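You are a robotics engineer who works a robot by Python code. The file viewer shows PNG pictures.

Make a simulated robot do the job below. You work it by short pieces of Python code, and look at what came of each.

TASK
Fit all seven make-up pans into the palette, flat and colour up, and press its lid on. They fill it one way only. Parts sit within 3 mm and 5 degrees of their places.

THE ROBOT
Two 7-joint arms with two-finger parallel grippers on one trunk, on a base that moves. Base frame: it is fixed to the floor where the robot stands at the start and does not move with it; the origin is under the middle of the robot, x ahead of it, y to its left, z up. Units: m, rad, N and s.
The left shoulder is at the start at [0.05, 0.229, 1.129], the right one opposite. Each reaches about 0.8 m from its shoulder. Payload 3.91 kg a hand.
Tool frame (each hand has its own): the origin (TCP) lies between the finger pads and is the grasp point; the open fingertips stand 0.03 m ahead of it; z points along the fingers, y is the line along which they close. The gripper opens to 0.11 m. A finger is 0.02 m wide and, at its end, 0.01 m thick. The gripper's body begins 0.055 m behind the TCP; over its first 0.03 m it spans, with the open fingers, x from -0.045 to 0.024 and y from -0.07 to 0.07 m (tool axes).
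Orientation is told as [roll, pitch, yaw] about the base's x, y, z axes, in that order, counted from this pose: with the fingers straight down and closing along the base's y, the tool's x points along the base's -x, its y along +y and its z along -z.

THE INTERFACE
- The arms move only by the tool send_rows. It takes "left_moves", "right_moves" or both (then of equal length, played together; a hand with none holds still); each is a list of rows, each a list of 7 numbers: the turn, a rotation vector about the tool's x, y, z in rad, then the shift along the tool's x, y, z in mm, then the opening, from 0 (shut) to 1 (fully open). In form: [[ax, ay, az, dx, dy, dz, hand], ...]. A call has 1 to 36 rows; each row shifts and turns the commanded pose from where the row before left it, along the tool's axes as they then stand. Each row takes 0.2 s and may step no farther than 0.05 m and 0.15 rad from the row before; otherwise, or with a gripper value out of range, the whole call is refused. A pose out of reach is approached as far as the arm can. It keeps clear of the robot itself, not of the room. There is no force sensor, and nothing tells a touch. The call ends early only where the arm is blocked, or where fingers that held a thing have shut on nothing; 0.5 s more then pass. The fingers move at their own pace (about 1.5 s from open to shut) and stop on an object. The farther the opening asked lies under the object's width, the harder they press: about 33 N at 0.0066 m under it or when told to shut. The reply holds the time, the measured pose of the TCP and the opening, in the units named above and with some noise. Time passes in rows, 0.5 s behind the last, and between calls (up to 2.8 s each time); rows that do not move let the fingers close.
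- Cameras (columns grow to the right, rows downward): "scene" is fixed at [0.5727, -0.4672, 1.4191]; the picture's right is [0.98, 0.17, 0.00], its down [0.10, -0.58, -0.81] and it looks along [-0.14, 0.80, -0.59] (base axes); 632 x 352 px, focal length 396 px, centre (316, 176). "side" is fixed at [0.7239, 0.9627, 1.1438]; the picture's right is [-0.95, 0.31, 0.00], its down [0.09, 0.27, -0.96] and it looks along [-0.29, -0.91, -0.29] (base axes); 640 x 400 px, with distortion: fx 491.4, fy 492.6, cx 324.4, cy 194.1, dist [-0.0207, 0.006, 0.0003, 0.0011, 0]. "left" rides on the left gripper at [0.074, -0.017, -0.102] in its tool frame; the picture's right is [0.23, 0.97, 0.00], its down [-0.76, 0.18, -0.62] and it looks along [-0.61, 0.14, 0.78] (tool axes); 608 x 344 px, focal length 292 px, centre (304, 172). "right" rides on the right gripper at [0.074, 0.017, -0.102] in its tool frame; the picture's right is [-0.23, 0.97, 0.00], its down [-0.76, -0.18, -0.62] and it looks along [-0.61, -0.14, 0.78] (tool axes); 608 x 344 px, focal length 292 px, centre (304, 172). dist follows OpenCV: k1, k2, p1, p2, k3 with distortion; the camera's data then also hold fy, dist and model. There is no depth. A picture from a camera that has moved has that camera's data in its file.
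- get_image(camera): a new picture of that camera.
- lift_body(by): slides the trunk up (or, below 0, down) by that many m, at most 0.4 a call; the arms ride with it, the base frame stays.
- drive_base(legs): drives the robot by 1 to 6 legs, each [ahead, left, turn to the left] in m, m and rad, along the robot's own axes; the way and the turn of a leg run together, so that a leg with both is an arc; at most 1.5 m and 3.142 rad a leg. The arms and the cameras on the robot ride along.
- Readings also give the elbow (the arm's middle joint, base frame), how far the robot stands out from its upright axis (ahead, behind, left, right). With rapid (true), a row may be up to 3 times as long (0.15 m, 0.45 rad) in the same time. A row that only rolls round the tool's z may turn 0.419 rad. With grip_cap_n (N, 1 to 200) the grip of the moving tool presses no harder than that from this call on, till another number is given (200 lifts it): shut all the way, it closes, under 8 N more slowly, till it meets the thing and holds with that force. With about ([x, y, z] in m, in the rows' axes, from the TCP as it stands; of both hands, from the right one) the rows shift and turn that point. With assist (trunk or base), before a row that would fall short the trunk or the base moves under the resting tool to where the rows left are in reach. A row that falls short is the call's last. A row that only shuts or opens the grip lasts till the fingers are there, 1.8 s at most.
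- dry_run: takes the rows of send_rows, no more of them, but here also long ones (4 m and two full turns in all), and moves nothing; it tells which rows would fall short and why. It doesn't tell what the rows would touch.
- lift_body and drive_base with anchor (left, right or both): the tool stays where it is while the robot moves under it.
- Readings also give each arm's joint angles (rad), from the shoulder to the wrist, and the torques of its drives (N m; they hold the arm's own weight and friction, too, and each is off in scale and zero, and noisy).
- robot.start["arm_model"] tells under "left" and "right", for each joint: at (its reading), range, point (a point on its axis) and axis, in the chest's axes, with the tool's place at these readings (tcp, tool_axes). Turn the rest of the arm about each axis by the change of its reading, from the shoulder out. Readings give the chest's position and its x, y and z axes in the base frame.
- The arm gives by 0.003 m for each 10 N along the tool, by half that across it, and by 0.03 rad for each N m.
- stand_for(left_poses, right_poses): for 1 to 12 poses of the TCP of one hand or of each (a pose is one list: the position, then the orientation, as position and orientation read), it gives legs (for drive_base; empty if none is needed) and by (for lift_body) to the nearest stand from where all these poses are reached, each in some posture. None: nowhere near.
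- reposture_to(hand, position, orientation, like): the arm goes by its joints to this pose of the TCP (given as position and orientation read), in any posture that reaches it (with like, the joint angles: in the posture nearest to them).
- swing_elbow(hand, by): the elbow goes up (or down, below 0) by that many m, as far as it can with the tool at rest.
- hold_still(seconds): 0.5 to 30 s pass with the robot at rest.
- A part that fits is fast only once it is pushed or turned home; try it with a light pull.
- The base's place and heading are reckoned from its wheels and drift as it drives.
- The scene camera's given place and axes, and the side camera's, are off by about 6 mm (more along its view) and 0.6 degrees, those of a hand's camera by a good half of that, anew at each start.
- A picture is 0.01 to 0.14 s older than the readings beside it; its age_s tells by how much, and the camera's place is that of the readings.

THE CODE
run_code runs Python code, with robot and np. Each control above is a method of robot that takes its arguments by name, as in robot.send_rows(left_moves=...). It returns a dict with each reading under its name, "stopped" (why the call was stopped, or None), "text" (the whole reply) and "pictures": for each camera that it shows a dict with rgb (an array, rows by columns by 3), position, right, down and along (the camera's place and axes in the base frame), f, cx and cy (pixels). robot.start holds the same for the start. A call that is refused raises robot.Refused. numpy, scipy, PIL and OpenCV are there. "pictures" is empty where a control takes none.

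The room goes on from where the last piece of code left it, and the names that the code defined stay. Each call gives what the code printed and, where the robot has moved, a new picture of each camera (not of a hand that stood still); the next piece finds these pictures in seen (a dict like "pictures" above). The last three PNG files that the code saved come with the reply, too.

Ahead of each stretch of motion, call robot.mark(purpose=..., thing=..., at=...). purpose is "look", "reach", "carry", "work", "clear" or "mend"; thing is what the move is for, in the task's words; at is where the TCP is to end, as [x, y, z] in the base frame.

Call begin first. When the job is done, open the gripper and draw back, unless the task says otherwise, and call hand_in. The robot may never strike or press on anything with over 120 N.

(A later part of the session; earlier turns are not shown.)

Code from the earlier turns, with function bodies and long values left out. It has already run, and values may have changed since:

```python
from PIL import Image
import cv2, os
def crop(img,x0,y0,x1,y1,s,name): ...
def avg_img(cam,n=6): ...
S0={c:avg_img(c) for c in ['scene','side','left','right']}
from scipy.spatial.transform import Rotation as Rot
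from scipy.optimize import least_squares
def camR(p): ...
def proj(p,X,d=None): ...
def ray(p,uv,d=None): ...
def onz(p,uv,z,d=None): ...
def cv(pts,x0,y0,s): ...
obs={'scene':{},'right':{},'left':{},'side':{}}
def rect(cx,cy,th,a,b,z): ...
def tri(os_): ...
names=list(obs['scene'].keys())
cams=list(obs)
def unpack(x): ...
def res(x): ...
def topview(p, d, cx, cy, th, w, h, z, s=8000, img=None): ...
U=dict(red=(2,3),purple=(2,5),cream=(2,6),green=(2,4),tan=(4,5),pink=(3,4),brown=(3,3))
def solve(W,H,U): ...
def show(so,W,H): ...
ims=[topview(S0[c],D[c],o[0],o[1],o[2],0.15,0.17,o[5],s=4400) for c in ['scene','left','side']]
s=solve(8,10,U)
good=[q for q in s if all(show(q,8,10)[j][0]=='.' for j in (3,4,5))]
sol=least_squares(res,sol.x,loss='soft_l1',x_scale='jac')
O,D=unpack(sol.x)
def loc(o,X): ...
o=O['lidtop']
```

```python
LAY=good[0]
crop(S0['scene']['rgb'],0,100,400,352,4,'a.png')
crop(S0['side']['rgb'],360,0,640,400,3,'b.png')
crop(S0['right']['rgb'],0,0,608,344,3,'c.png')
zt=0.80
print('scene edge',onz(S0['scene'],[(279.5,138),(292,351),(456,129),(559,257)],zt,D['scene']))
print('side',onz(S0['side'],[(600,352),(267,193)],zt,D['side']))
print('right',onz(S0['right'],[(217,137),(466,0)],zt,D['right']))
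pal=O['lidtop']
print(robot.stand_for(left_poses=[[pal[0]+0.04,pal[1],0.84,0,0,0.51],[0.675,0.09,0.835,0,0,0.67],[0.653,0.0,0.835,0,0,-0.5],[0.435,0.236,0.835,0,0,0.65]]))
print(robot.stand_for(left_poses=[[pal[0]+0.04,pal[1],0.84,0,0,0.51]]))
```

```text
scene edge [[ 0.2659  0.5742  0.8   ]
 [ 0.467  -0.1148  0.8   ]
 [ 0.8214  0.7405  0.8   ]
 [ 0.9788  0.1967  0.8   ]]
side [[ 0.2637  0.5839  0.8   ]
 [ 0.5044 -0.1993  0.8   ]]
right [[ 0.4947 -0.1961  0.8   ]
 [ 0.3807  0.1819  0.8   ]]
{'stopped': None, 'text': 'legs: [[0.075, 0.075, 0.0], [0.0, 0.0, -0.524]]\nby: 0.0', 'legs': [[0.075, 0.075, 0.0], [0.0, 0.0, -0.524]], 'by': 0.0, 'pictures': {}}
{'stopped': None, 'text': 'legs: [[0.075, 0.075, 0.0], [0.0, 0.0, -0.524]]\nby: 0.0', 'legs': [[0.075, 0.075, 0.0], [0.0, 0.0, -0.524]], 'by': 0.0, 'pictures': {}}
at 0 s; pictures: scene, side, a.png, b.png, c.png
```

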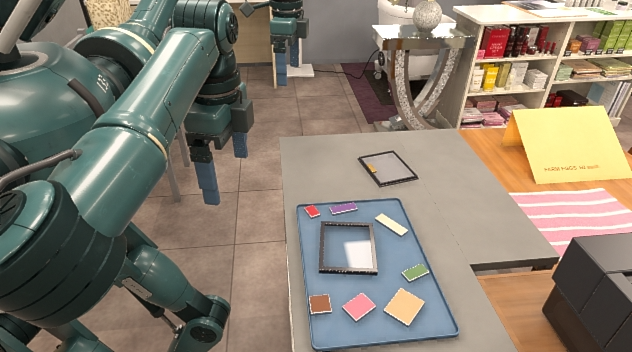

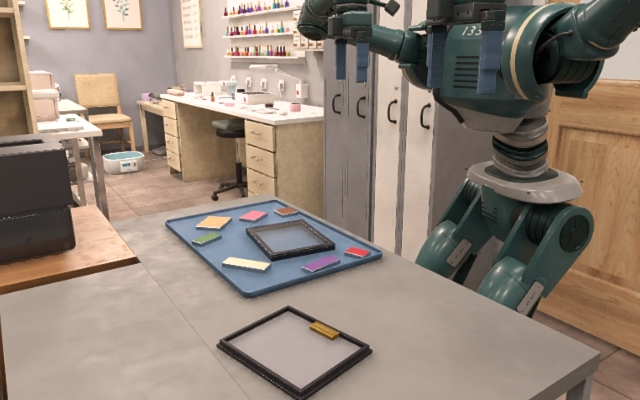

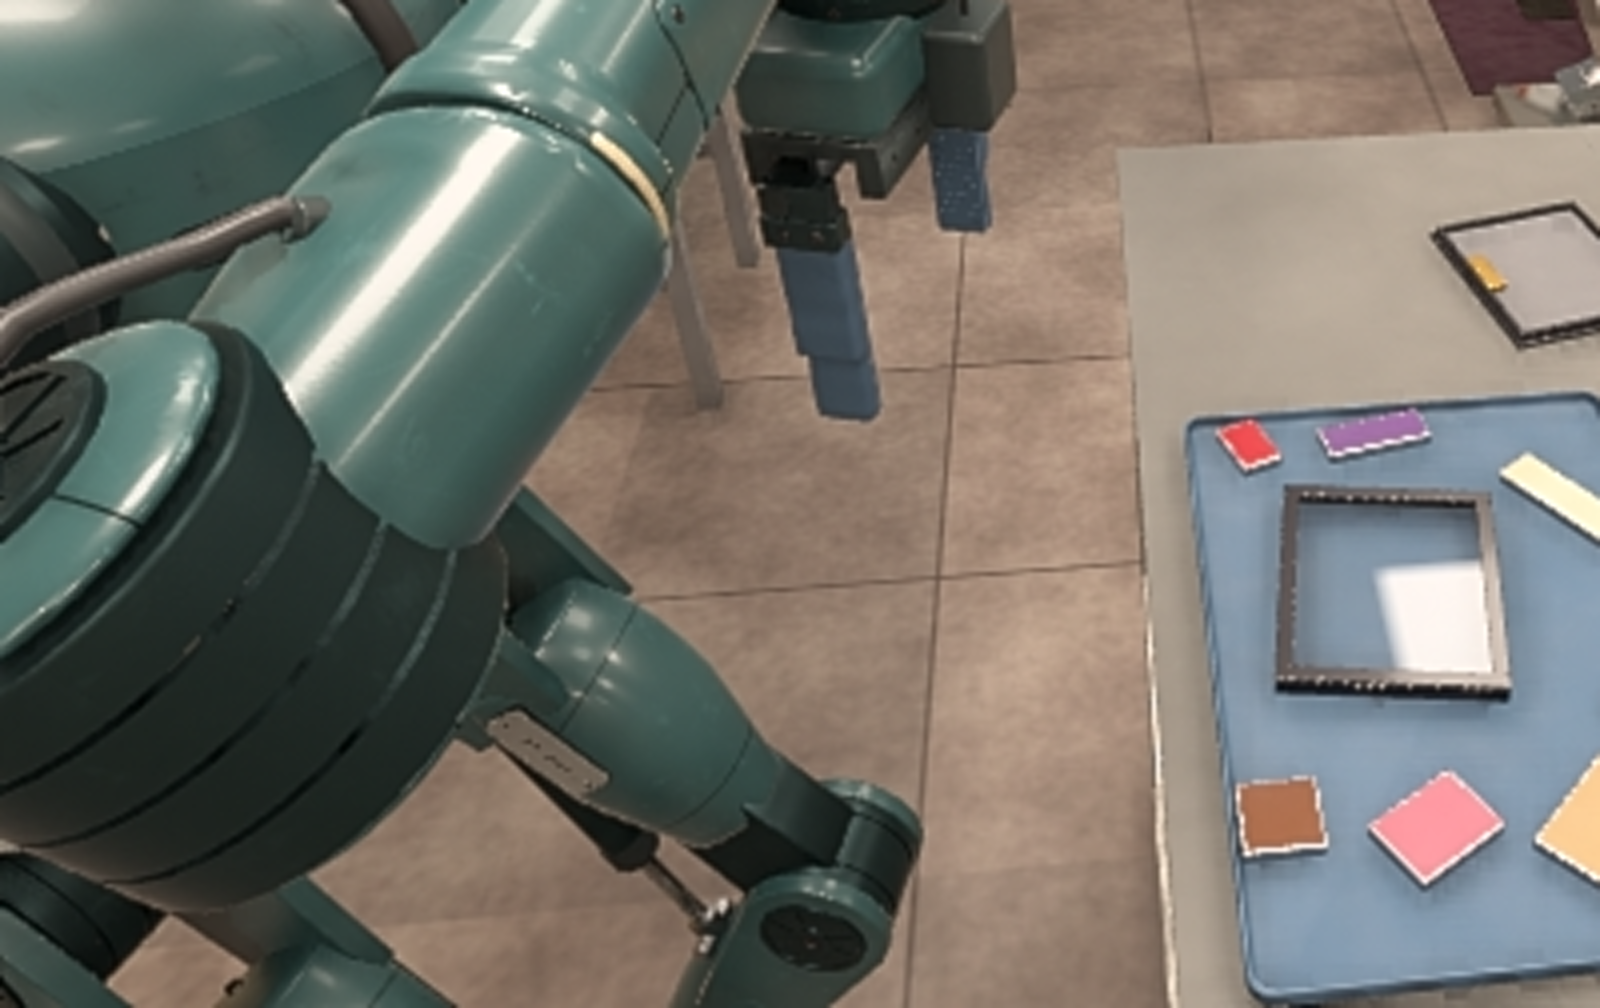

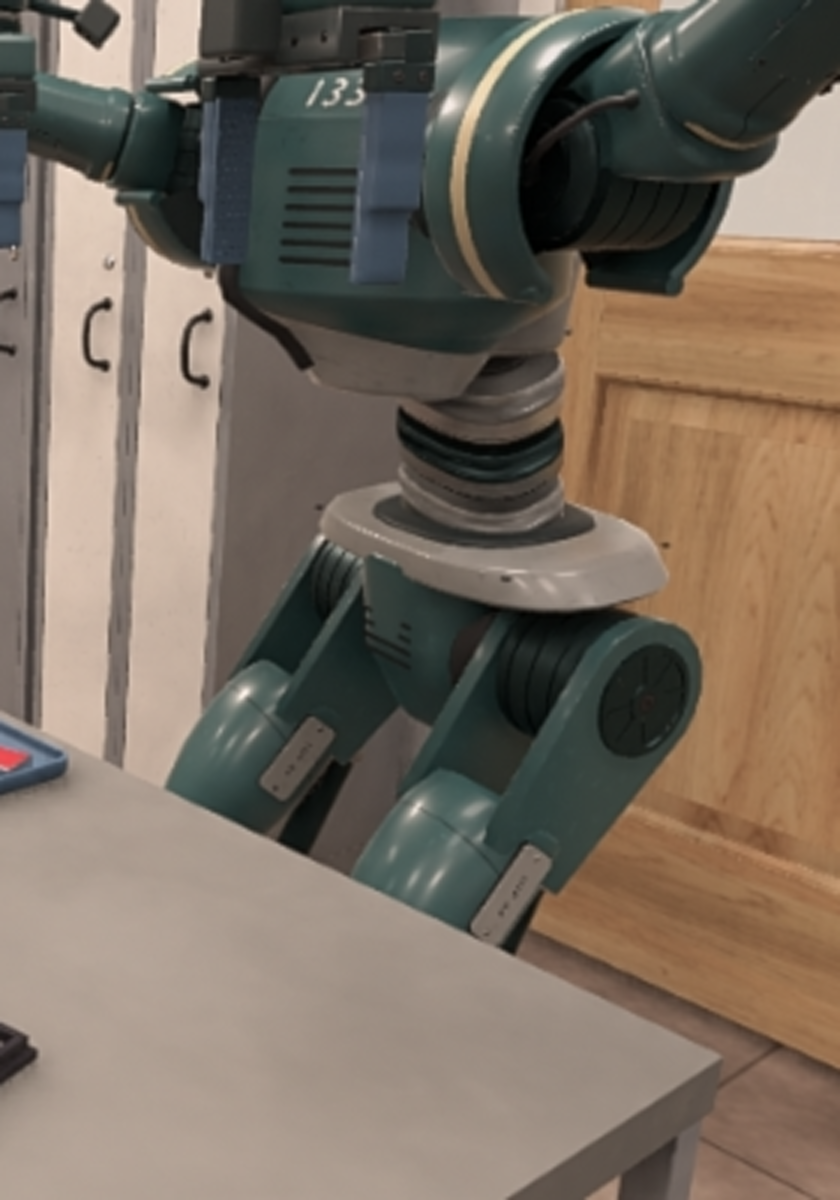

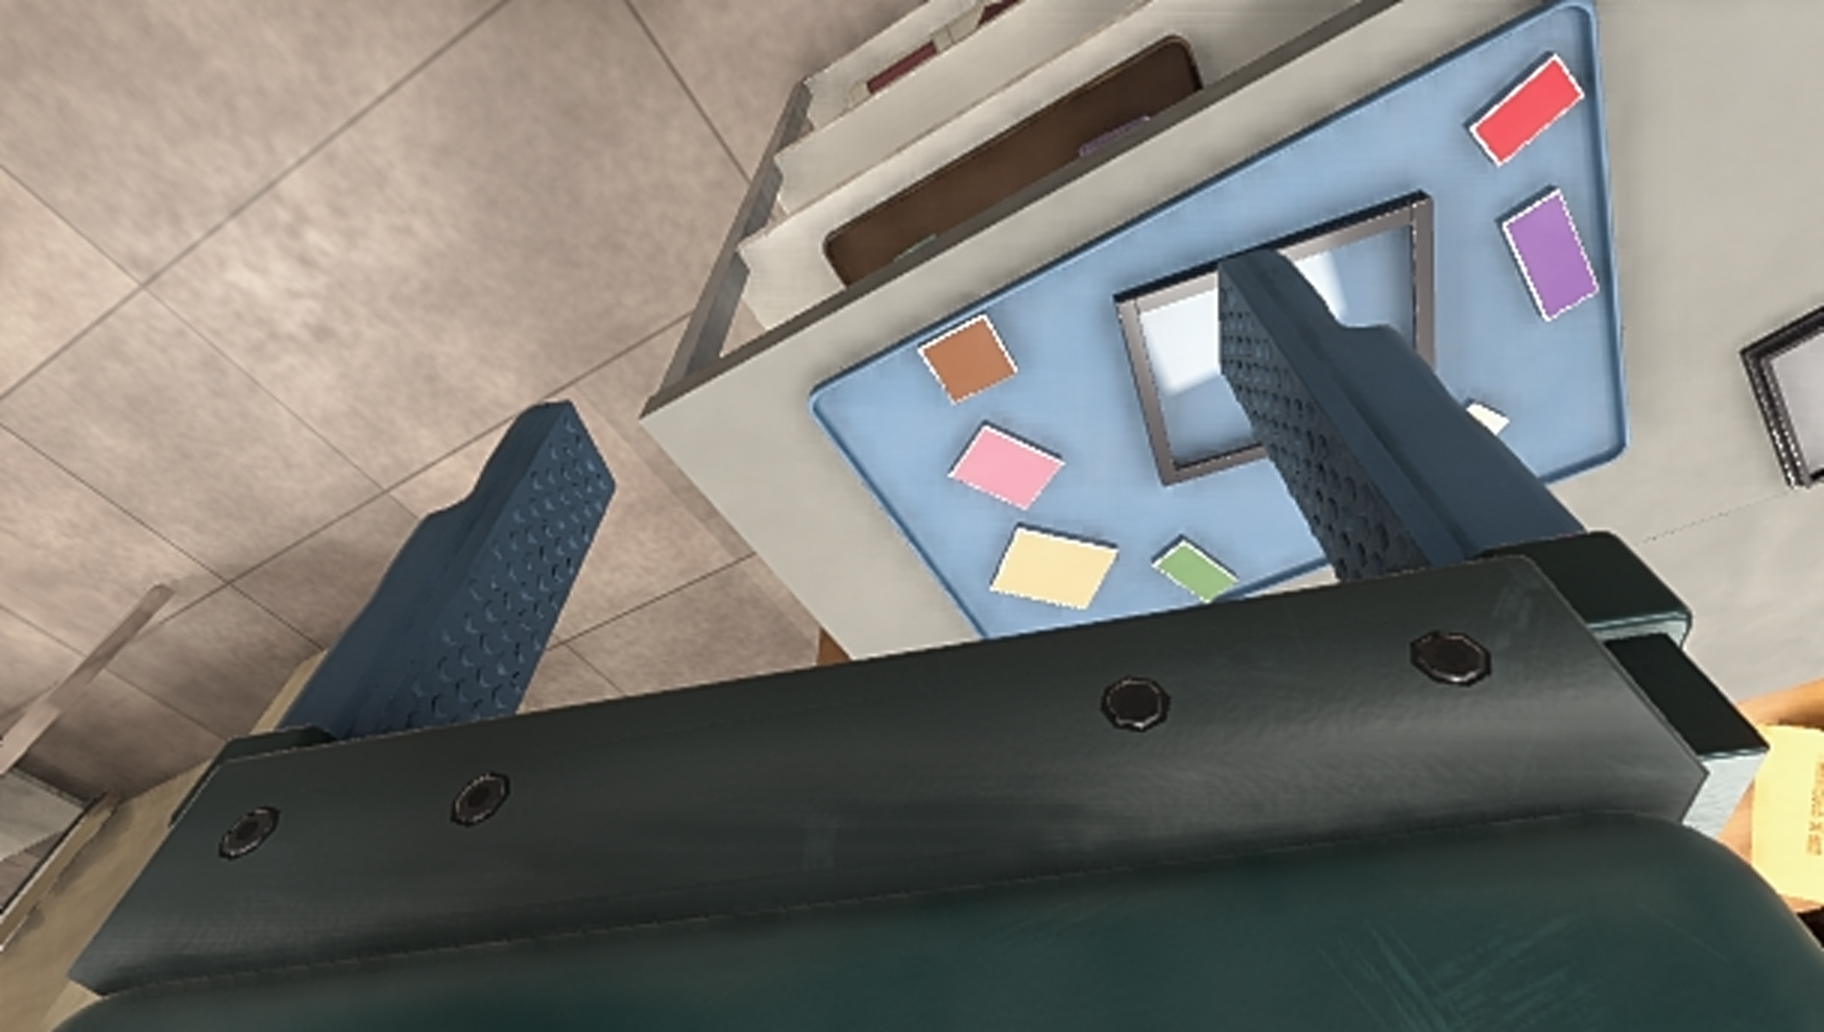

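```python
def ony(p,uv,y,d=None):
    C,Dd=ray(p,uv,d); t=(y-C[1])/Dd[:,1]; return C+Dd*t[:,None]
def onx(p,uv,x,d=None):
    C,Dd=ray(p,uv,d); t=(x-C[0])/Dd[:,0]; return C+Dd*t[:,None]
for y in (-0.08,-0.11,-0.14,-0.17): print(y,ony(S0['scene'],[(812/4,100+935/4),(922/4,100+835/4),(548/4,100+750/4)],y,D['scene']).ravel())
for y in (0.14,0.17,0.2): print(y,ony(S0['side'],[(360+645/3,702/3),(360+512/3,897/3)],y,D['side']).ravel())
print(onx(S0['side'],[(360+645/3,702/3)],0,D['side']))
for y in (-0.08,-0.06,-0.04): print(y,ony(S0['side'],[(360+298/3,758/3)],y,D['side']).ravel())
for y in (0.07,0.11): print(y,ony(S0['scene'],[(330/4,100+980/4)],y,D['scene']).ravel())
print('floor at bottom',onz(S0['scene'],[(130,351),(260,351)],0,D['scene']))
# shelf corners / table leg
for uv in [(805/3,78/3),(777/3,153/3),(736/3,248/3)]:
    C,Dd=ray(S0['right'],uv,D['right']); e=np.array([np.cos(.288),np.sin(.288),0]); t=(0.419-C@e)/(Dd[0]@e); print(C+t*Dd[0])
AM=robot.start['arm_model']
def fk(hand,q):
    m=AM[hand]; R=np.eye(3); t=np.zeros(3); pts=[];ax=[]
    for i in range(7):
        a=np.array(m['axis'][i]);a=a/np.linalg.norm(a); p=np.array(m['point'][i])
        pts.append(R@p+t); ax.append(R@a)
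        Ri=Rot.from_rotvec(a*(q[i]-m['at'][i])).as_matrix()
        t=R@(p-Ri@p)+t; R=R@Ri
    return R@np.array(m['tcp'])+t, R@np.array(m['tool_axes']).T, np.array(pts), np.array(ax)
for e in (0.035,0.2,0.4,0.6,0.8,1.0):
    q=np.array(AM['left']['at']); q[3]=e; _,_,pts,_=fk('left',q); print(e,np.linalg.norm(pts[5]-pts[1]))
R0=np.diag([-1.,1,-1])
def Rof(rpy): return Rot.from_euler('xyz',rpy).as_matrix()@R0
p0=np.array(robot.start['left_position'])
for tgt in ([0.58,0.43,0.835],[0.60,0.44,0.835],[0.62,0.45,0.835]):
    d=R0.T@(np.array(tgt)-p0)*1000
    r=robot.dry_run(left_moves=[[0,0,0,*d,1]]); print(tgt,np.linalg.norm(np.array(tgt)+[0,0,.19]-[.05,.229,1.128]),r['text'])
```

```text
-0.08 [ 0.2832 -0.08    0.7447  0.3501 -0.08    0.8386  0.1777 -0.08    0.8563]
-0.11 [ 0.3051 -0.11    0.7968  0.3668 -0.11    0.8836  0.2076 -0.11    0.8999]
-0.14 [ 0.3269 -0.14    0.849   0.3836 -0.14    0.9285  0.2375 -0.14    0.9435]
-0.17 [ 0.3488 -0.17    0.9011  0.4003 -0.17    0.9735  0.2674 -0.17    0.9872]
0.14 [-0.1371  0.14    0.7385 -0.0355  0.14    0.591 ]
0.17 [-0.1056  0.17    0.7532 -0.0077  0.17    0.6111]
0.2 [-0.0741  0.2     0.7679  0.0201  0.2     0.6313]
[[0.     0.2706 0.8026]]
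-0.08 [ 0.0161 -0.08    0.6237]
-0.06 [ 0.0298 -0.06    0.6336]
-0.04 [ 0.0434 -0.04    0.6436]
0.07 [-0.2452  0.07    0.3062]
0.11 [-0.3051  0.11    0.2236]
floor at bottom [[-0.2733  0.2291  0.    ]
 [ 0.2155  0.3195  0.    ]]
[ 0.4905 -0.1806  0.043 ]
[ 0.4894 -0.1769  0.3572]
[ 0.4904 -0.1804  0.5856]
0.035 0.610585021438625
0.2 0.6109257250286758
0.4 0.6057705626181153
0.6 0.5945643889195777
0.8 0.5774192679428226
1.0 0.554506669261006
[0.58, 0.43, 0.835] 0.5761163077018389 left hand would fall short: row 1 (row 1: joint 1, 2 at its end (1 is at the shoulder); short by 0.043 m and 0.0 rad; another posture of the arm reaches the last pose; with assist the robot looks for a place from which the rows are in reach)
[0.6, 0.44, 0.835] 0.5980217387353071 left hand would fall short: row 1 (row 1: joint 1, 2 at its end (1 is at the shoulder); short by 0.063 m and 0.0 rad; another posture of the arm reaches the last pose; with assist the robot looks for a place from which the rows are in reach)
[0.62, 0.45, 0.835] 0.6199596761080514 left hand would fall short: row 1 (row 1: joint 1, 2 at its end (1 is at the shoulder); short by 0.082 m and 0.0 rad; the last pose is in reach with the trunk moved by -0.1 m; with assist the robot looks for a place from which the rows are in reach)
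at 0 s; pictures: scene, side
```

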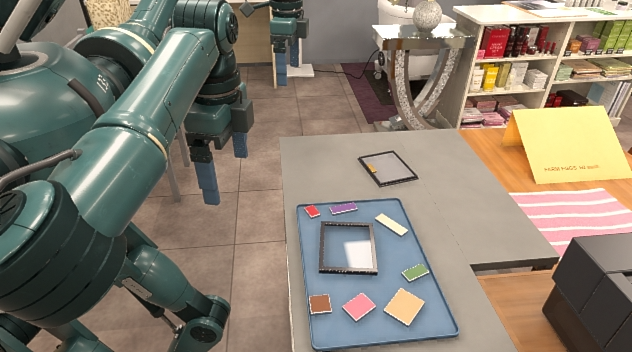

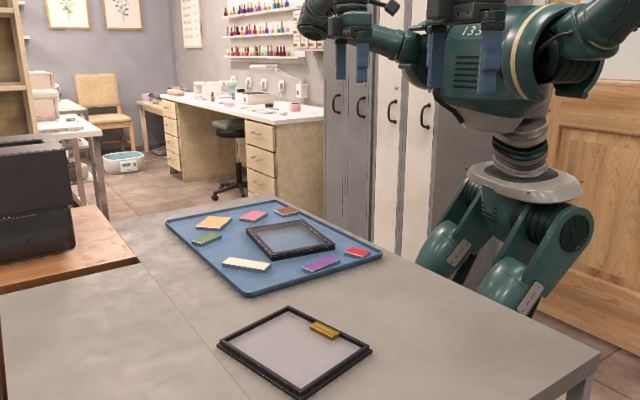

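```python
for y in (0.05,0.07,0.09,0.11,0.13,0.15): print(y,ony(S0['scene'],[(812/4,100+935/4),(922/4,100+835/4),(548/4,100+750/4)],y,D['scene']).ravel())
TA=np.radians(16.5)
def T2B(f,l): return np.array([f*np.cos(TA)-l*np.sin(TA),f*np.sin(TA)+l*np.cos(TA)])
def B2T(x,y): return np.array([x*np.cos(TA)+y*np.sin(TA),-x*np.sin(TA)+y*np.cos(TA)])
for n in names: print(n,B2T(*O[n][:2]))
# whole tray, top view
im=topview(S0['scene'],D['scene'],0.56,0.22,TA-np.pi/2,0.70,0.45,0.809,s=2400)
Image.fromarray(im).save('a.png')
```

```text
0.05 [0.1886 0.05   0.5188 0.2775 0.05   0.6437 0.0482 0.05   0.6672]
0.07 [0.174  0.07   0.484  0.2663 0.07   0.6137 0.0283 0.07   0.6381]
0.09 [0.1595 0.09   0.4493 0.2552 0.09   0.5837 0.0084 0.09   0.609 ]
0.11 [ 0.1449  0.11    0.4145  0.244   0.11    0.5537 -0.0116  0.11    0.5799]
0.13 [ 0.1304  0.13    0.3797  0.2328  0.13    0.5237 -0.0315  0.13    0.5508]
0.15 [ 0.1158  0.15    0.345   0.2217  0.15    0.4938 -0.0514  0.15    0.5218]
red [0.4842 0.103 ]
purple [0.5608 0.1063]
cream [0.661  0.0378]
green [ 0.6725 -0.1055]
tan [ 0.6271 -0.1813]
pink [ 0.5436 -0.1736]
brown [ 0.4724 -0.1606]
pout [ 0.548  -0.0201]
pin [ 0.5488 -0.0202]
lidtop [0.7132 0.2747]
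at 0 s; pictures: a.png
```

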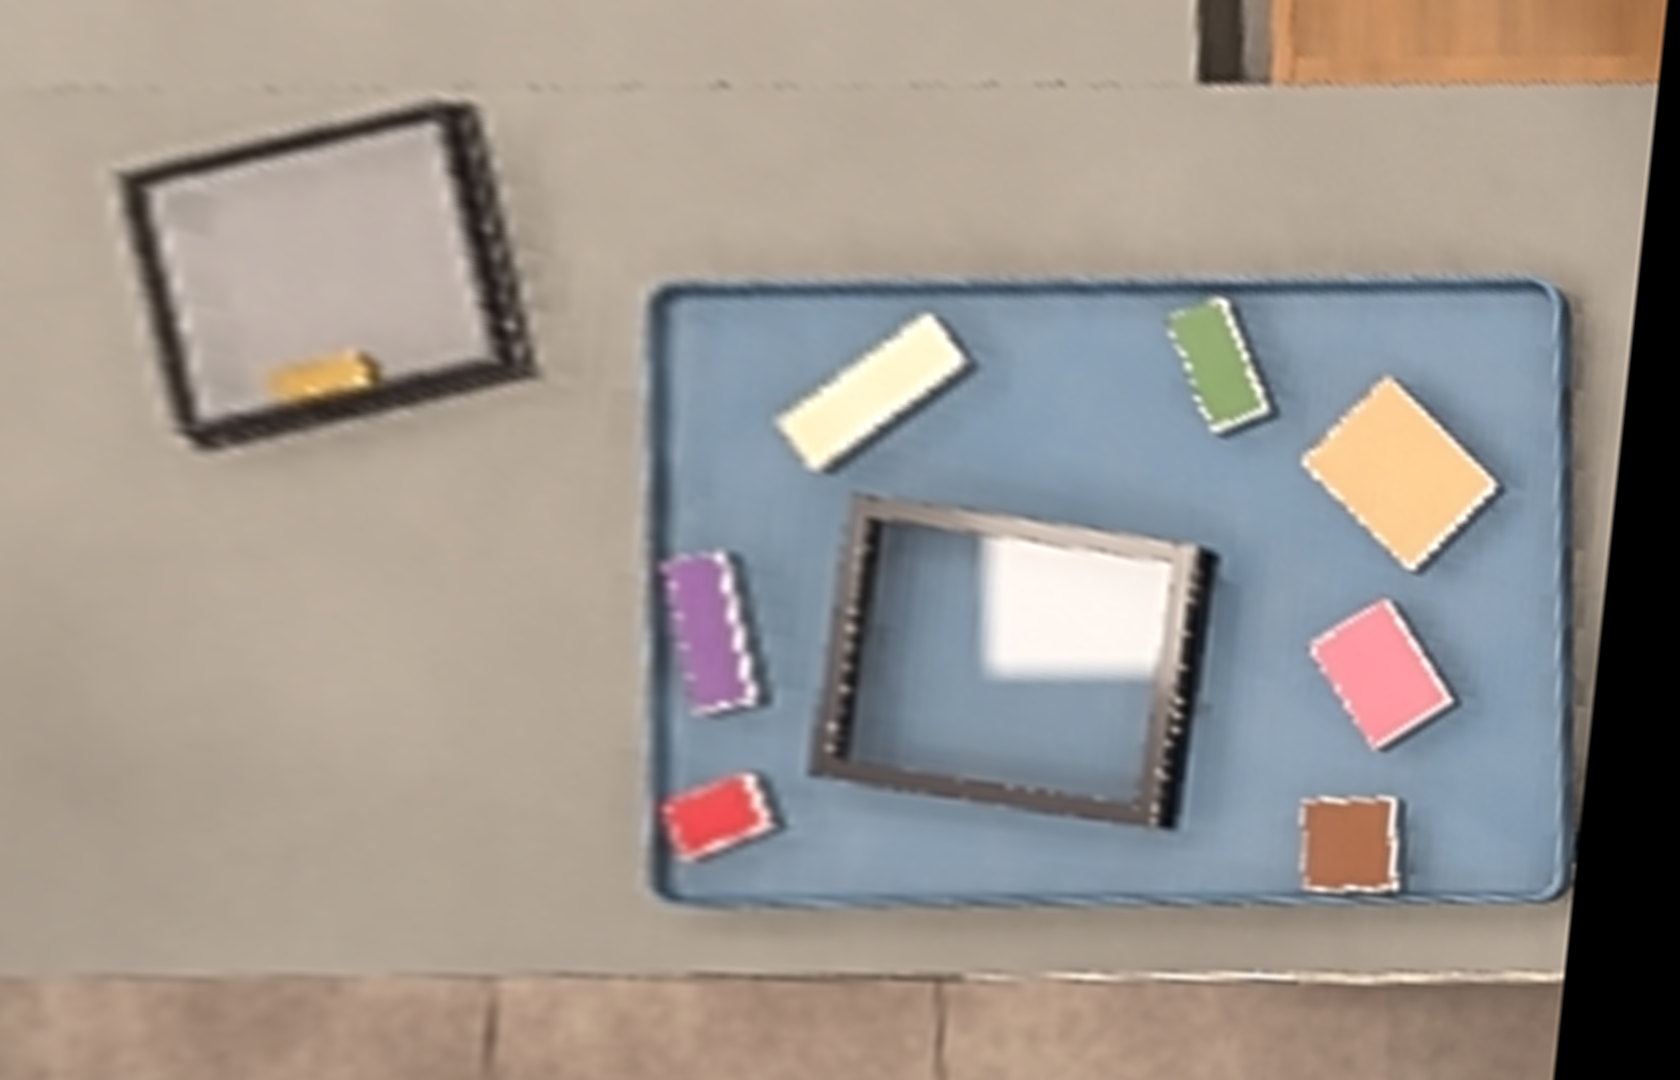

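```python
from scipy.interpolate import PchipInterpolator, CubicSpline
from scipy.spatial.transform import Slerp
def Ry(deg): return Rof([0,0,np.radians(deg)])
CMD={h:[np.array(robot.start[h+'_position']),Rof([0,0,0]),1.0] for h in('left','right')}
LAST=dict(robot.start)
def rows_from(h,poses):
    p,R,g=CMD[h]; rows=[]
    for (p2,R2,g2) in poses:
        rows.append([*Rot.from_matrix(R.T@R2).as_rotvec(),*(R.T@(p2-p)*1000),float(np.clip(g2,0,1))]); p,R=p2,R2
    return [[float(v) for v in r] for r in rows]
def ease(t): return t*t*(3-2*t)
def line(a,b,n,e=ease):
    sl=Slerp([0,1],Rot.from_matrix([a[1],b[1]])); out=[]
    for i in range(1,n+1):
        s=float(np.clip(e(i/n),0,1)); out.append([a[0]+(b[0]-a[0])*s,sl(s).as_matrix(),a[2]+(b[2]-a[2])*s])
    return out
def report(r):
    global LAST
    LAST=r
    print('t',r.get('t'),'stopped',r['stopped'],'chest',r.get('chest position'),'base',r.get('robot x, y, heading'))
    for h in('left','right'):
        if h+'_position' in r:
            e=Rot.from_matrix(Rof(r[h+'_orientation'])@CMD[h][1].T).as_rotvec()
            print(' ',h,r[h+'_position'],r[h+'_orientation'],'w',r[h+'_gripper_width'],'err mm',((np.array(r[h+'_position'])-CMD[h][0])*1000).round(1),'mrad',(e*1000).round(0),'\n    q',r[h+'_joint angles'],'tq',r[h+'_joint torques'],'elbow',r[h+'_elbow'])
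def go(left=None,right=None,dry=False,**kw):
    a={}
    if left is not None: a['left_moves']=rows_from('left',left)
    if right is not None: a['right_moves']=rows_from('right',right)
    if dry:
        r=robot.dry_run(**a); print(r['text']); return r
    r=robot.send_rows(**a,**kw)
    if left is not None: CMD['left']=list(left[-1])
    if right is not None: CMD['right']=list(right[-1])
    report(r); return r
def ik(hand,p,R,q0,w=0.02):
    rg=np.array(AM[hand]['range'])
    def f(q):
        t,Rr,pts,_=fk(hand,q); return np.r_[(t-p)*10,Rot.from_matrix(Rr@R.T).as_rotvec()*2,w*(q-q0)]
    s=least_squares(f,np.clip(q0,rg[:,0]+.01,rg[:,1]-.01),bounds=(rg[:,0],rg[:,1]))
    return s.x,np.linalg.norm(s.fun[:6]),fk(hand,s.x)[2][3]
chest=np.array([0.1,0,1.128])
q0=np.array([1.3,0.3,1.3,1.0,1.6,-1.6,0])
for nm,p,yw in [('tan hi',[0.645,0.01,0.92],-29),('tan',[0.653,0.004,0.836],-29),('pal',[0.65,0.46,0.84],29),('pal',[0.62,0.46,0.84],-61),('pink',[0.57,-0.012,.836],49),('purple',[.5075,.261,.836],-62),('red',[.435,.236,.836],-53),('green',[.675,.09,.836],39)]:
    print(nm,*ik('left',np.array(p)-chest,Ry(yw),q0))
go(right=line(CMD['right'],[np.array([0.30,-0.27,1.02]),Ry(45),0.7],10),dry=True)
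go(left=line(CMD['left'],[np.array([0.545,0.11,0.92]),Ry(-29),0.7],14),dry=True);
```

```text
tan hi [ 1.0844 -0.0967 -0.6816  1.0953  0.614  -2.0071  0.2201] 0.00045964541389711017 [ 0.3289  0.1866 -0.1299]
tan [ 0.9352 -0.195  -0.5424  0.9528  0.3359 -1.847   0.0711] 0.00040911535544966464 [ 0.3032  0.1588 -0.1656]
pal [ 0.8545  0.4801  0.0041  0.9607  0.3188 -1.8604  0.2232] 0.0003310913526437179 [ 0.2704  0.3722 -0.1654]
pal [ 0.7424  0.6686 -0.2122  1.1561  0.6616 -1.8585 -1.1673] 0.0003589356384217135 [ 0.2306  0.4178 -0.1679]
pink [ 0.759  -0.0979 -0.7164  1.3853  0.4555 -2.0071  1.6716] 0.0009180836029998463 [ 0.2723  0.1857 -0.2125]
purple [ 0.4498  0.6621 -0.4281  1.9597  0.8556 -2.0071 -0.449 ] 0.00043296257368933064 [ 0.1748  0.413  -0.2168]
red [ 0.3106  0.7432 -0.4614  2.2365  0.9056 -2.0071 -0.0835] 0.0005571518455464666 [ 0.1386  0.4322 -0.2176]
green [ 0.8791 -0.1579 -0.2423  1.0141  0.0928 -1.8992  0.9857] 0.0005235905124606473 [ 0.2975  0.1755 -0.1798]
every row is in reach
left hand would fall short: row 10, 11, 12, 13, 14 (row 10: joint 1, 2 at its end (1 is at the shoulder); short by 0.012 m and 0.017 rad; another posture of the arm reaches the last pose; with assist the robot looks for a place from which the rows are in reach)
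at 0 s; pictures: scene, side
```

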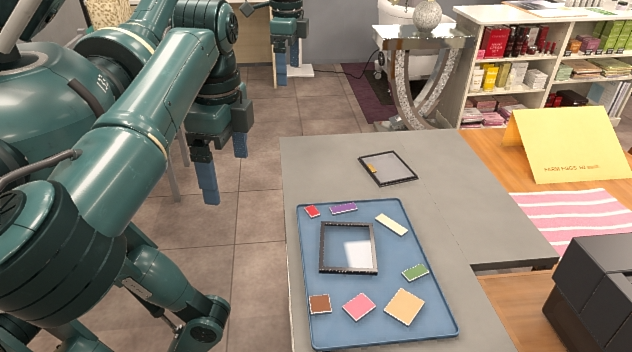

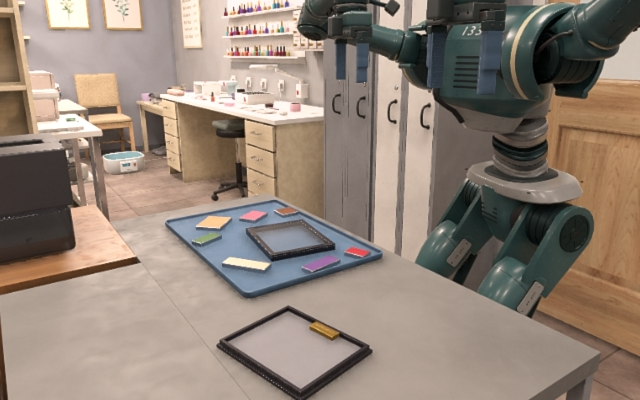

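```python
robot.mark(purpose="clear",thing="right hand out of the way to the make-up pans",at=[0.28,-0.27,1.02])
go(right=line(CMD['right'],[np.array([0.28,-0.27,1.02]),Ry(45),0.7],9))
robot.mark(purpose="reach",thing="make-up pans and palette",at=[0.45,0.379,1.117])
r=robot.drive_base(legs=[[0.10,0,0]]); print(r['text'])
```

```text
t 2.4 stopped None chest [-0.0, 0.0001, 1.1281] base [0.0001, -0.0011, -0.004]
  left [0.3504, 0.379, 1.1172] [0.001, 0.002, -0.001] w 0.1098 err mm [ 0.1  0.1 -0.2] mrad [ 1.  2. -1.] 
    q [-0.014, 2.122, 0.253, 1.929, 2.168, -1.573, 0.435] tq [8.51, 6.5, 4.81, -2.5, 0.13, 0.0, -0.1] elbow [0.0702, 0.4912, 1.2953]
  right [0.2799, -0.2701, 1.0214] [0.003, -0.003, 0.783] w 0.0782 err mm [-0.1 -0.1  1.4] mrad [ 4. -0. -2.] 
    q [1.616, 1.344, -1.255, 2.442, -1.283, 1.785, -2.793] tq [7.37, -0.54, 4.23, -1.65, 0.02, 0.16, 0.05] elbow [0.1373, -0.5261, 1.1391]
t: 3.8
left_position: [0.4511, 0.3779, 1.1182]
left_orientation: [0.001, 0.002, -0.001]
left_gripper_width: 0.1098
left_joint angles: [-0.014, 2.122, 0.253, 1.929, 2.168, -1.573, 0.435]
left_joint torques: [8.84, 5.9, 4.94, -2.37, 0.17, 0.0, -0.1]
left_elbow: [0.1738, 0.4901, 1.2964]
right_position: [0.3798, -0.2703, 1.0187]
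right_orientation: [0.003, -0.002, 0.781]
right_gripper_width: 0.0782
right_joint angles: [1.616, 1.344, -1.255, 2.442, -1.283, 1.787, -2.791]
right_joint torques: [6.7, -0.23, 4.36, -0.81, 0.0, 0.04, 0.01]
right_elbow: [0.2366, -0.5247, 1.1377]
trunk travel left (down, up): [-0.348, 0.155]
robot x, y, heading: [0.1004, -0.0021, 0.002]
stands out: [0.396, 0.295, 0.563, 0.589]
chest position: [0.0996, 0.0002, 1.1283]
chest axes: [[1.0, 0.0002, -0.0004], [-0.0002, 1.0, 0.0], [0.0004, 0.0, 1.0]]
at 4 s; pictures: scene, right, left, side
```

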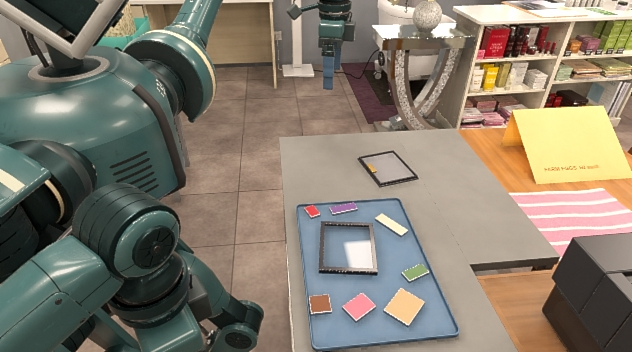

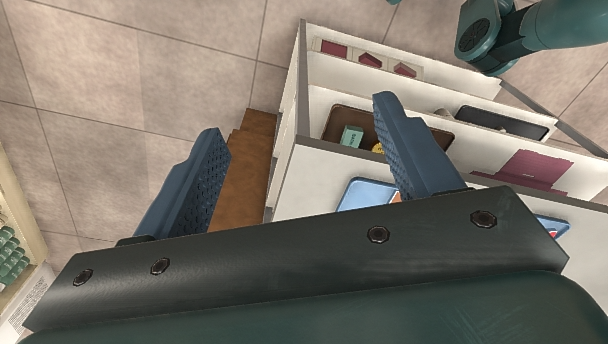

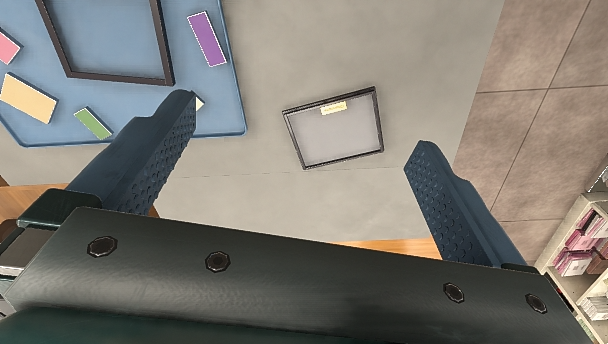

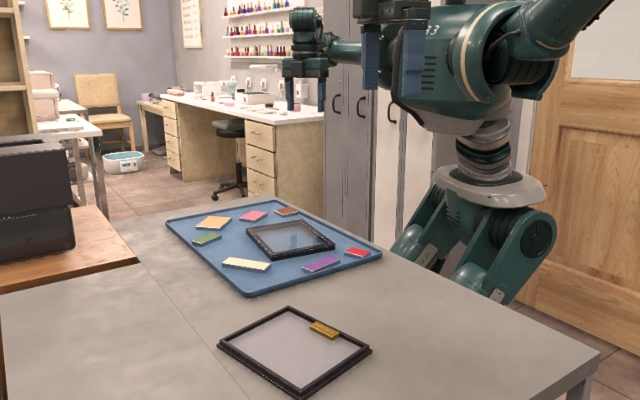

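```python
for h in CMD: CMD[h][0]=CMD[h][0]+[0.1,0,0]
S1=avg_img('left',8)
q,e,el=ik('left',np.array([0.648,0.007,0.92])-chest,Ry(-29),np.array([1.4,0.2,-1.3,1.1,1.4,-1.6,0.2])); print(q,e,el)
robot.mark(purpose="reach",thing="tan make-up pan",at=[0.653,0.004,0.836])
r=robot.reposture_to(hand='left',position=[0.648,0.007,0.92],orientation=[0,0,float(np.radians(-29))],like=[float(v) for v in q])
CMD['left']=[np.array([0.648,0.007,0.92]),Ry(-29),1.0]
report(r)
S2=avg_img('left',8)
crop(S2['rgb'],0,0,608,344,3,'a.png')
```

```text
[ 1.4203  0.0929 -1.3608  1.067   1.3442 -1.6675  0.4411] 6.736050199858049e-05 [ 0.3575  0.2383 -0.0424]
t 8.1 stopped None chest [0.0998, 0.0002, 1.1282] base [0.1009, -0.0021, 0.002]
  left [0.6481, 0.0071, 0.92] [-0.003, 0.002, -0.503] w 0.1098 err mm [0.1 0.1 0. ] mrad [-2.  3.  3.] 
    q [1.429, 0.094, -1.377, 1.063, 1.363, -1.66, 0.442] tq [23.43, -0.61, 5.15, 1.14, 0.21, 0.03, -0.06] elbow [0.4605, 0.2406, 1.0875]
  right [0.3801, -0.2703, 1.0189] [0.001, -0.002, 0.781] w 0.0782 err mm [ 0.1 -0.3 -1.1] mrad [ 2. -1. -4.] 
    q [1.616, 1.344, -1.255, 2.442, -1.283, 1.787, -2.791] tq [6.74, -0.2, 4.6, -1.44, 0.04, -0.05, 0.03] elbow [0.2366, -0.5247, 1.1377]
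at 8 s; pictures: scene, left, side, a.png
```

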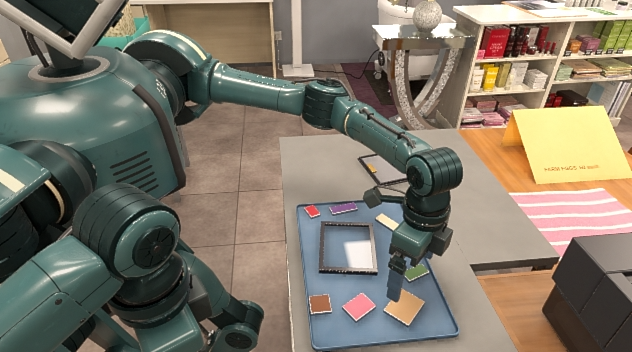

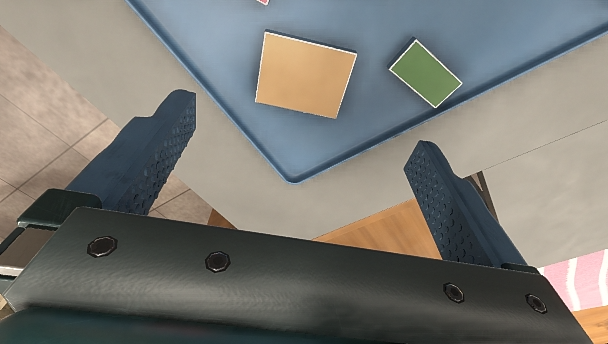

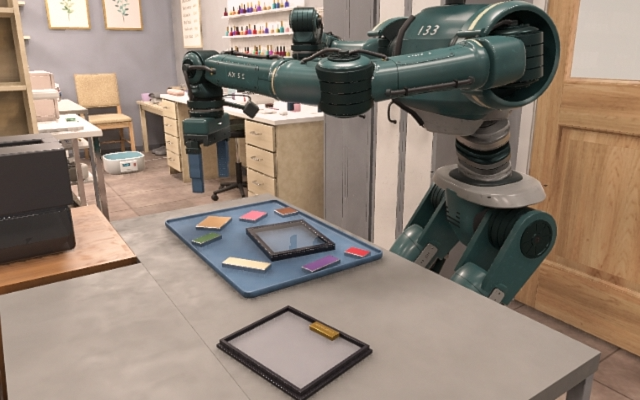

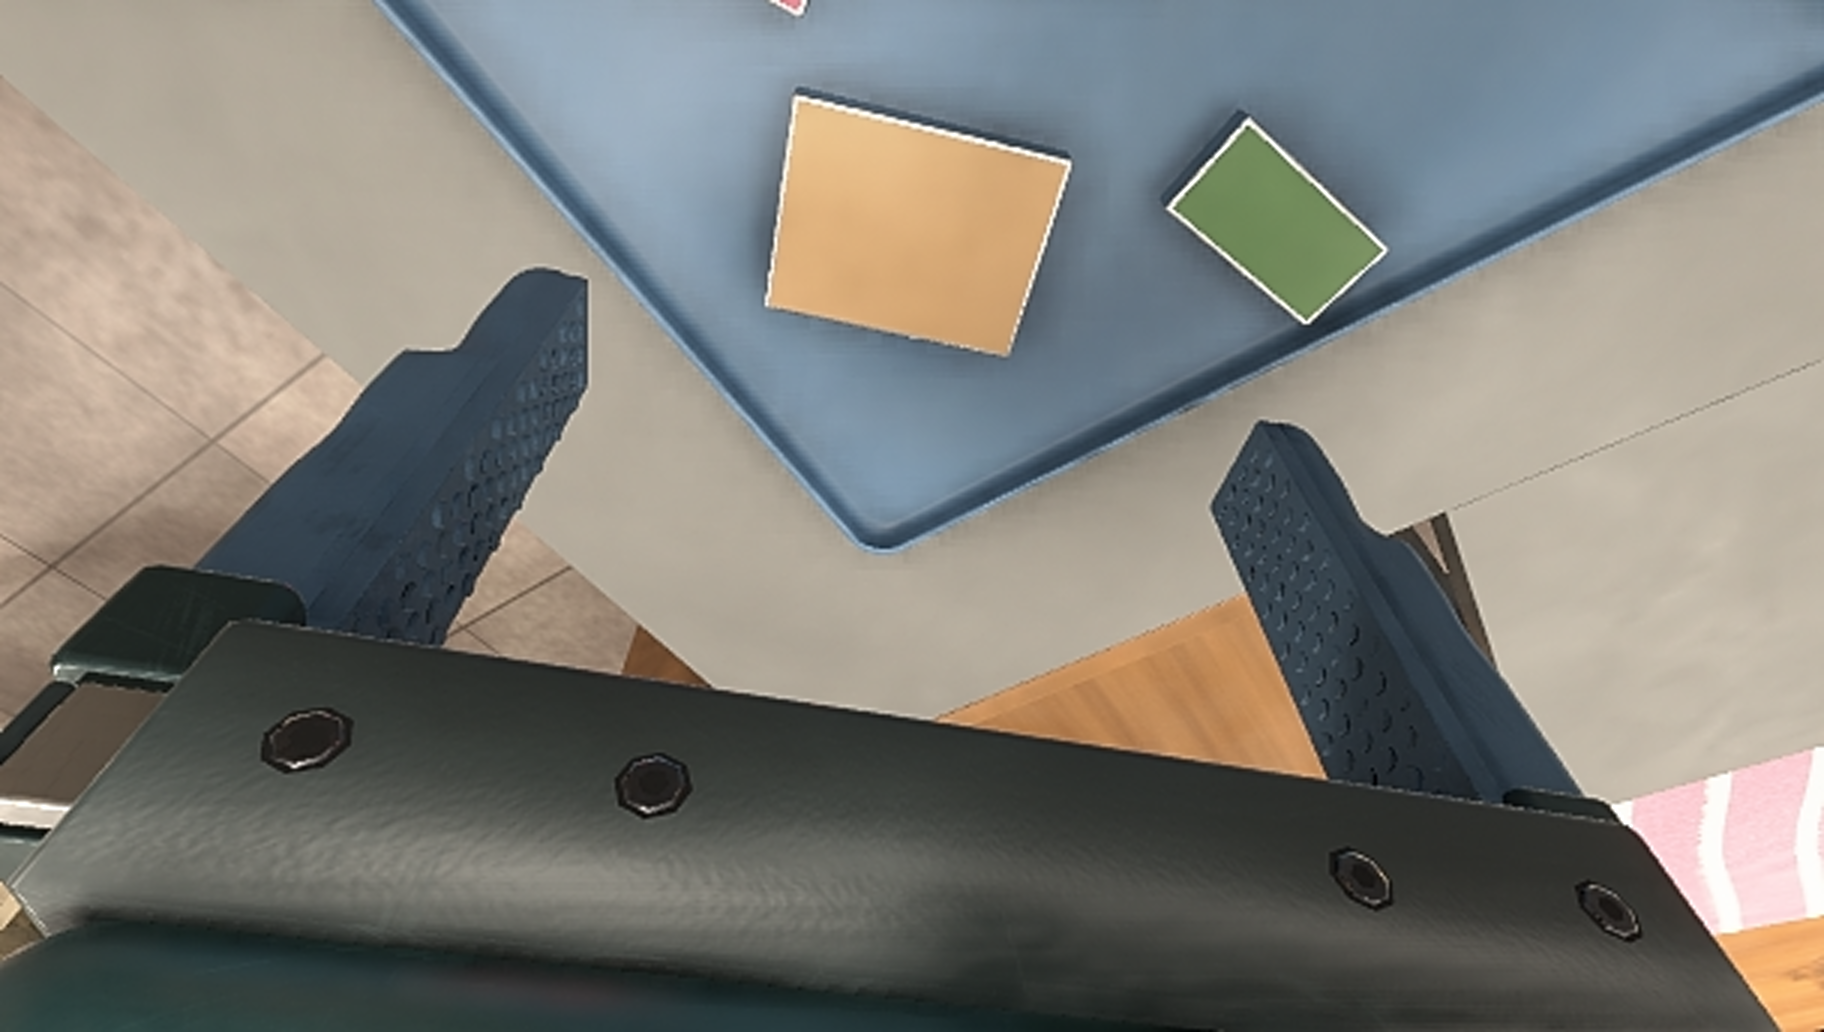

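```python
from scipy.ndimage import map_coordinates, gaussian_filter1d
def gray(p):
    if 'g' not in p: p['g']=p.get('f32',p['rgb'].astype(np.float32))@np.array([0.3,0.55,0.15],np.float32)
    return p['g']
def edge_px(G,a,b,out,sign,rng=2.5,chunk=7,t0=0.08,t1=0.92,thr=6):
    """a,b: pixel ends; out: a pixel on the outer side; sign -1: darker outside"""
    a=np.array(a);b=np.array(b);L=np.linalg.norm(b-a); t=(b-a)/L; n=np.array([-t[1],t[0]])
    if (np.array(out)-a)@n<0: n=-n
    k=max(1,int(L*(t1-t0)/chunk)); es=np.linspace(t0,t1,k+1); offs=np.arange(-rng-1.5,rng+1.51,0.125); pts=[]
    for i in range(k):
        ts=np.linspace(es[i],es[i+1],16); Pp=a+np.outer(ts,b-a)
        Q=Pp[:,None,:]+offs[None,:,None]*n
        if Q[...,0].min()<1 or Q[...,1].min()<1 or Q[...,0].max()>G.shape[1]-1 or Q[...,1].max()>G.shape[0]-1: continue
        pr=map_coordinates(G,[Q[...,1]-.5,Q[...,0]-.5],order=1).mean(0)
        g=gaussian_filter1d(pr,2.5,order=1)*8; g=np.abs(g) if sign==0 else g*sign
        m=np.abs(offs)<=rng; j=np.argmax(np.where(m,g,-1e9))
        if g[j]<thr or not(g[j]>=g[j-1] and g[j]>=g[j+1]): continue
        dj=0.5*(g[j-1]-g[j+1])/(g[j-1]-2*g[j]+g[j+1]-1e-9)
        pts.append(Pp.mean(0)+n*(offs[j]+dj*0.125))
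    return np.array(pts).reshape(-1,2)
def fitline(pts):
    for it in range(3):
        c=pts.mean(0); t=np.linalg.svd(pts-c)[2][0]; n=np.array([-t[1],t[0]]); r=(pts-c)@n
        keep=np.abs(r)<max(0.35,2.5*np.median(np.abs(r))*1.48)
        if keep.sum()>=2: pts=pts[keep]
    return np.r_[n,-n@c],pts
def quad(G,uv,sign=-1,rngs=(3,1.5),**kw):
    uv=np.array(uv,float)
    for rng in rngs:
        c=uv.mean(0); Ls=[];E=[]
        for i in range(4):
            l,pts=fitline(edge_px(G,uv[i],uv[(i+1)%4],2*uv[i]-c,sign,rng,**kw)); Ls.append(l);E.append(pts)
        uv=np.array([(lambda h:h[:2]/h[2])(np.cross(Ls[i-1],Ls[i])) for i in range(4)])
    return uv,E
def draw(p,polys,box,s,name,pts=None):
    x0,y0,x1,y1=box; c=cv2.resize(p['rgb'][y0:y1,x0:x1],None,fx=s,fy=s,interpolation=cv2.INTER_CUBIC).copy()
    cols=[(255,0,0),(0,255,0),(0,255,255),(255,0,255),(255,255,0),(0,0,255)]
    for i,q in enumerate(polys):
        cv2.polylines(c,[np.round(((np.array(q)-[x0,y0])*s-.5)*16).astype(np.int32)],True,cols[i%6],1,cv2.LINE_AA,4)
    if pts is not None:
        for q in pts: cv2.circle(c,tuple(int(v) for v in np.round((q-[x0,y0])*s-.5)),2,(255,0,255),-1)
    if name: Image.fromarray(c).save(name)
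    return c
for n in ['tan','green']:
    print(n,proj(S2,rect(*O[n]),D['left']).ravel())
qt,_=quad(gray(S2),np.array([(795,95),(1072,160),(1008,356),(764,304)])/3); print(qt.ravel())
qg,_=quad(gray(S2),np.array([(1248,117),(1388,250),(1307,325),(1166,208)])/3); print(qg.ravel())
print(S2['position']-LAST['left_position'], Rof(LAST['left_orientation']).T@(S2['position']-LAST['left_position']), Rof(LAST['left_orientation']).T@camR(S2))
gam=lambda im,g=0.6:(255*(im/255.)**g).astype(np.uint8)
a=cv2.resize(gam(S2['rgb'][80:150,160:220]),None,fx=12,fy=12,interpolation=cv2.INTER_CUBIC)
b=cv2.resize(gam(S2['rgb'][130:200,390:450]),None,fx=12,fy=12,interpolation=cv2.INTER_CUBIC)
Image.fromarray(np.hstack([a,b])).save('a.png')
draw(S2,[qt,qg],(245,20,475,130),7,'b.png');
```

```text
tan [266.2881  35.5942 358.3091  58.8636 336.1695 122.8385 255.9612 105.3836]
green [414.1032  44.4893 462.0632  88.3102 435.4295 112.5333 387.8705  73.4657]
[264.7708  31.2616 357.805   53.6825 336.0763 119.2499 254.9629 101.6364]
[416.113   39.0366 463.2271  83.3221 435.3571 108.8284 388.6208  69.3179]
[-0.073   0.0206  0.1027] [ 0.0741 -0.0174 -0.1025] [[ 0.2283 -0.7623 -0.6057]
 [ 0.9736  0.1786  0.1422]
 [-0.0002 -0.6221  0.7829]]
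at 8 s; pictures: a.png, b.png
```

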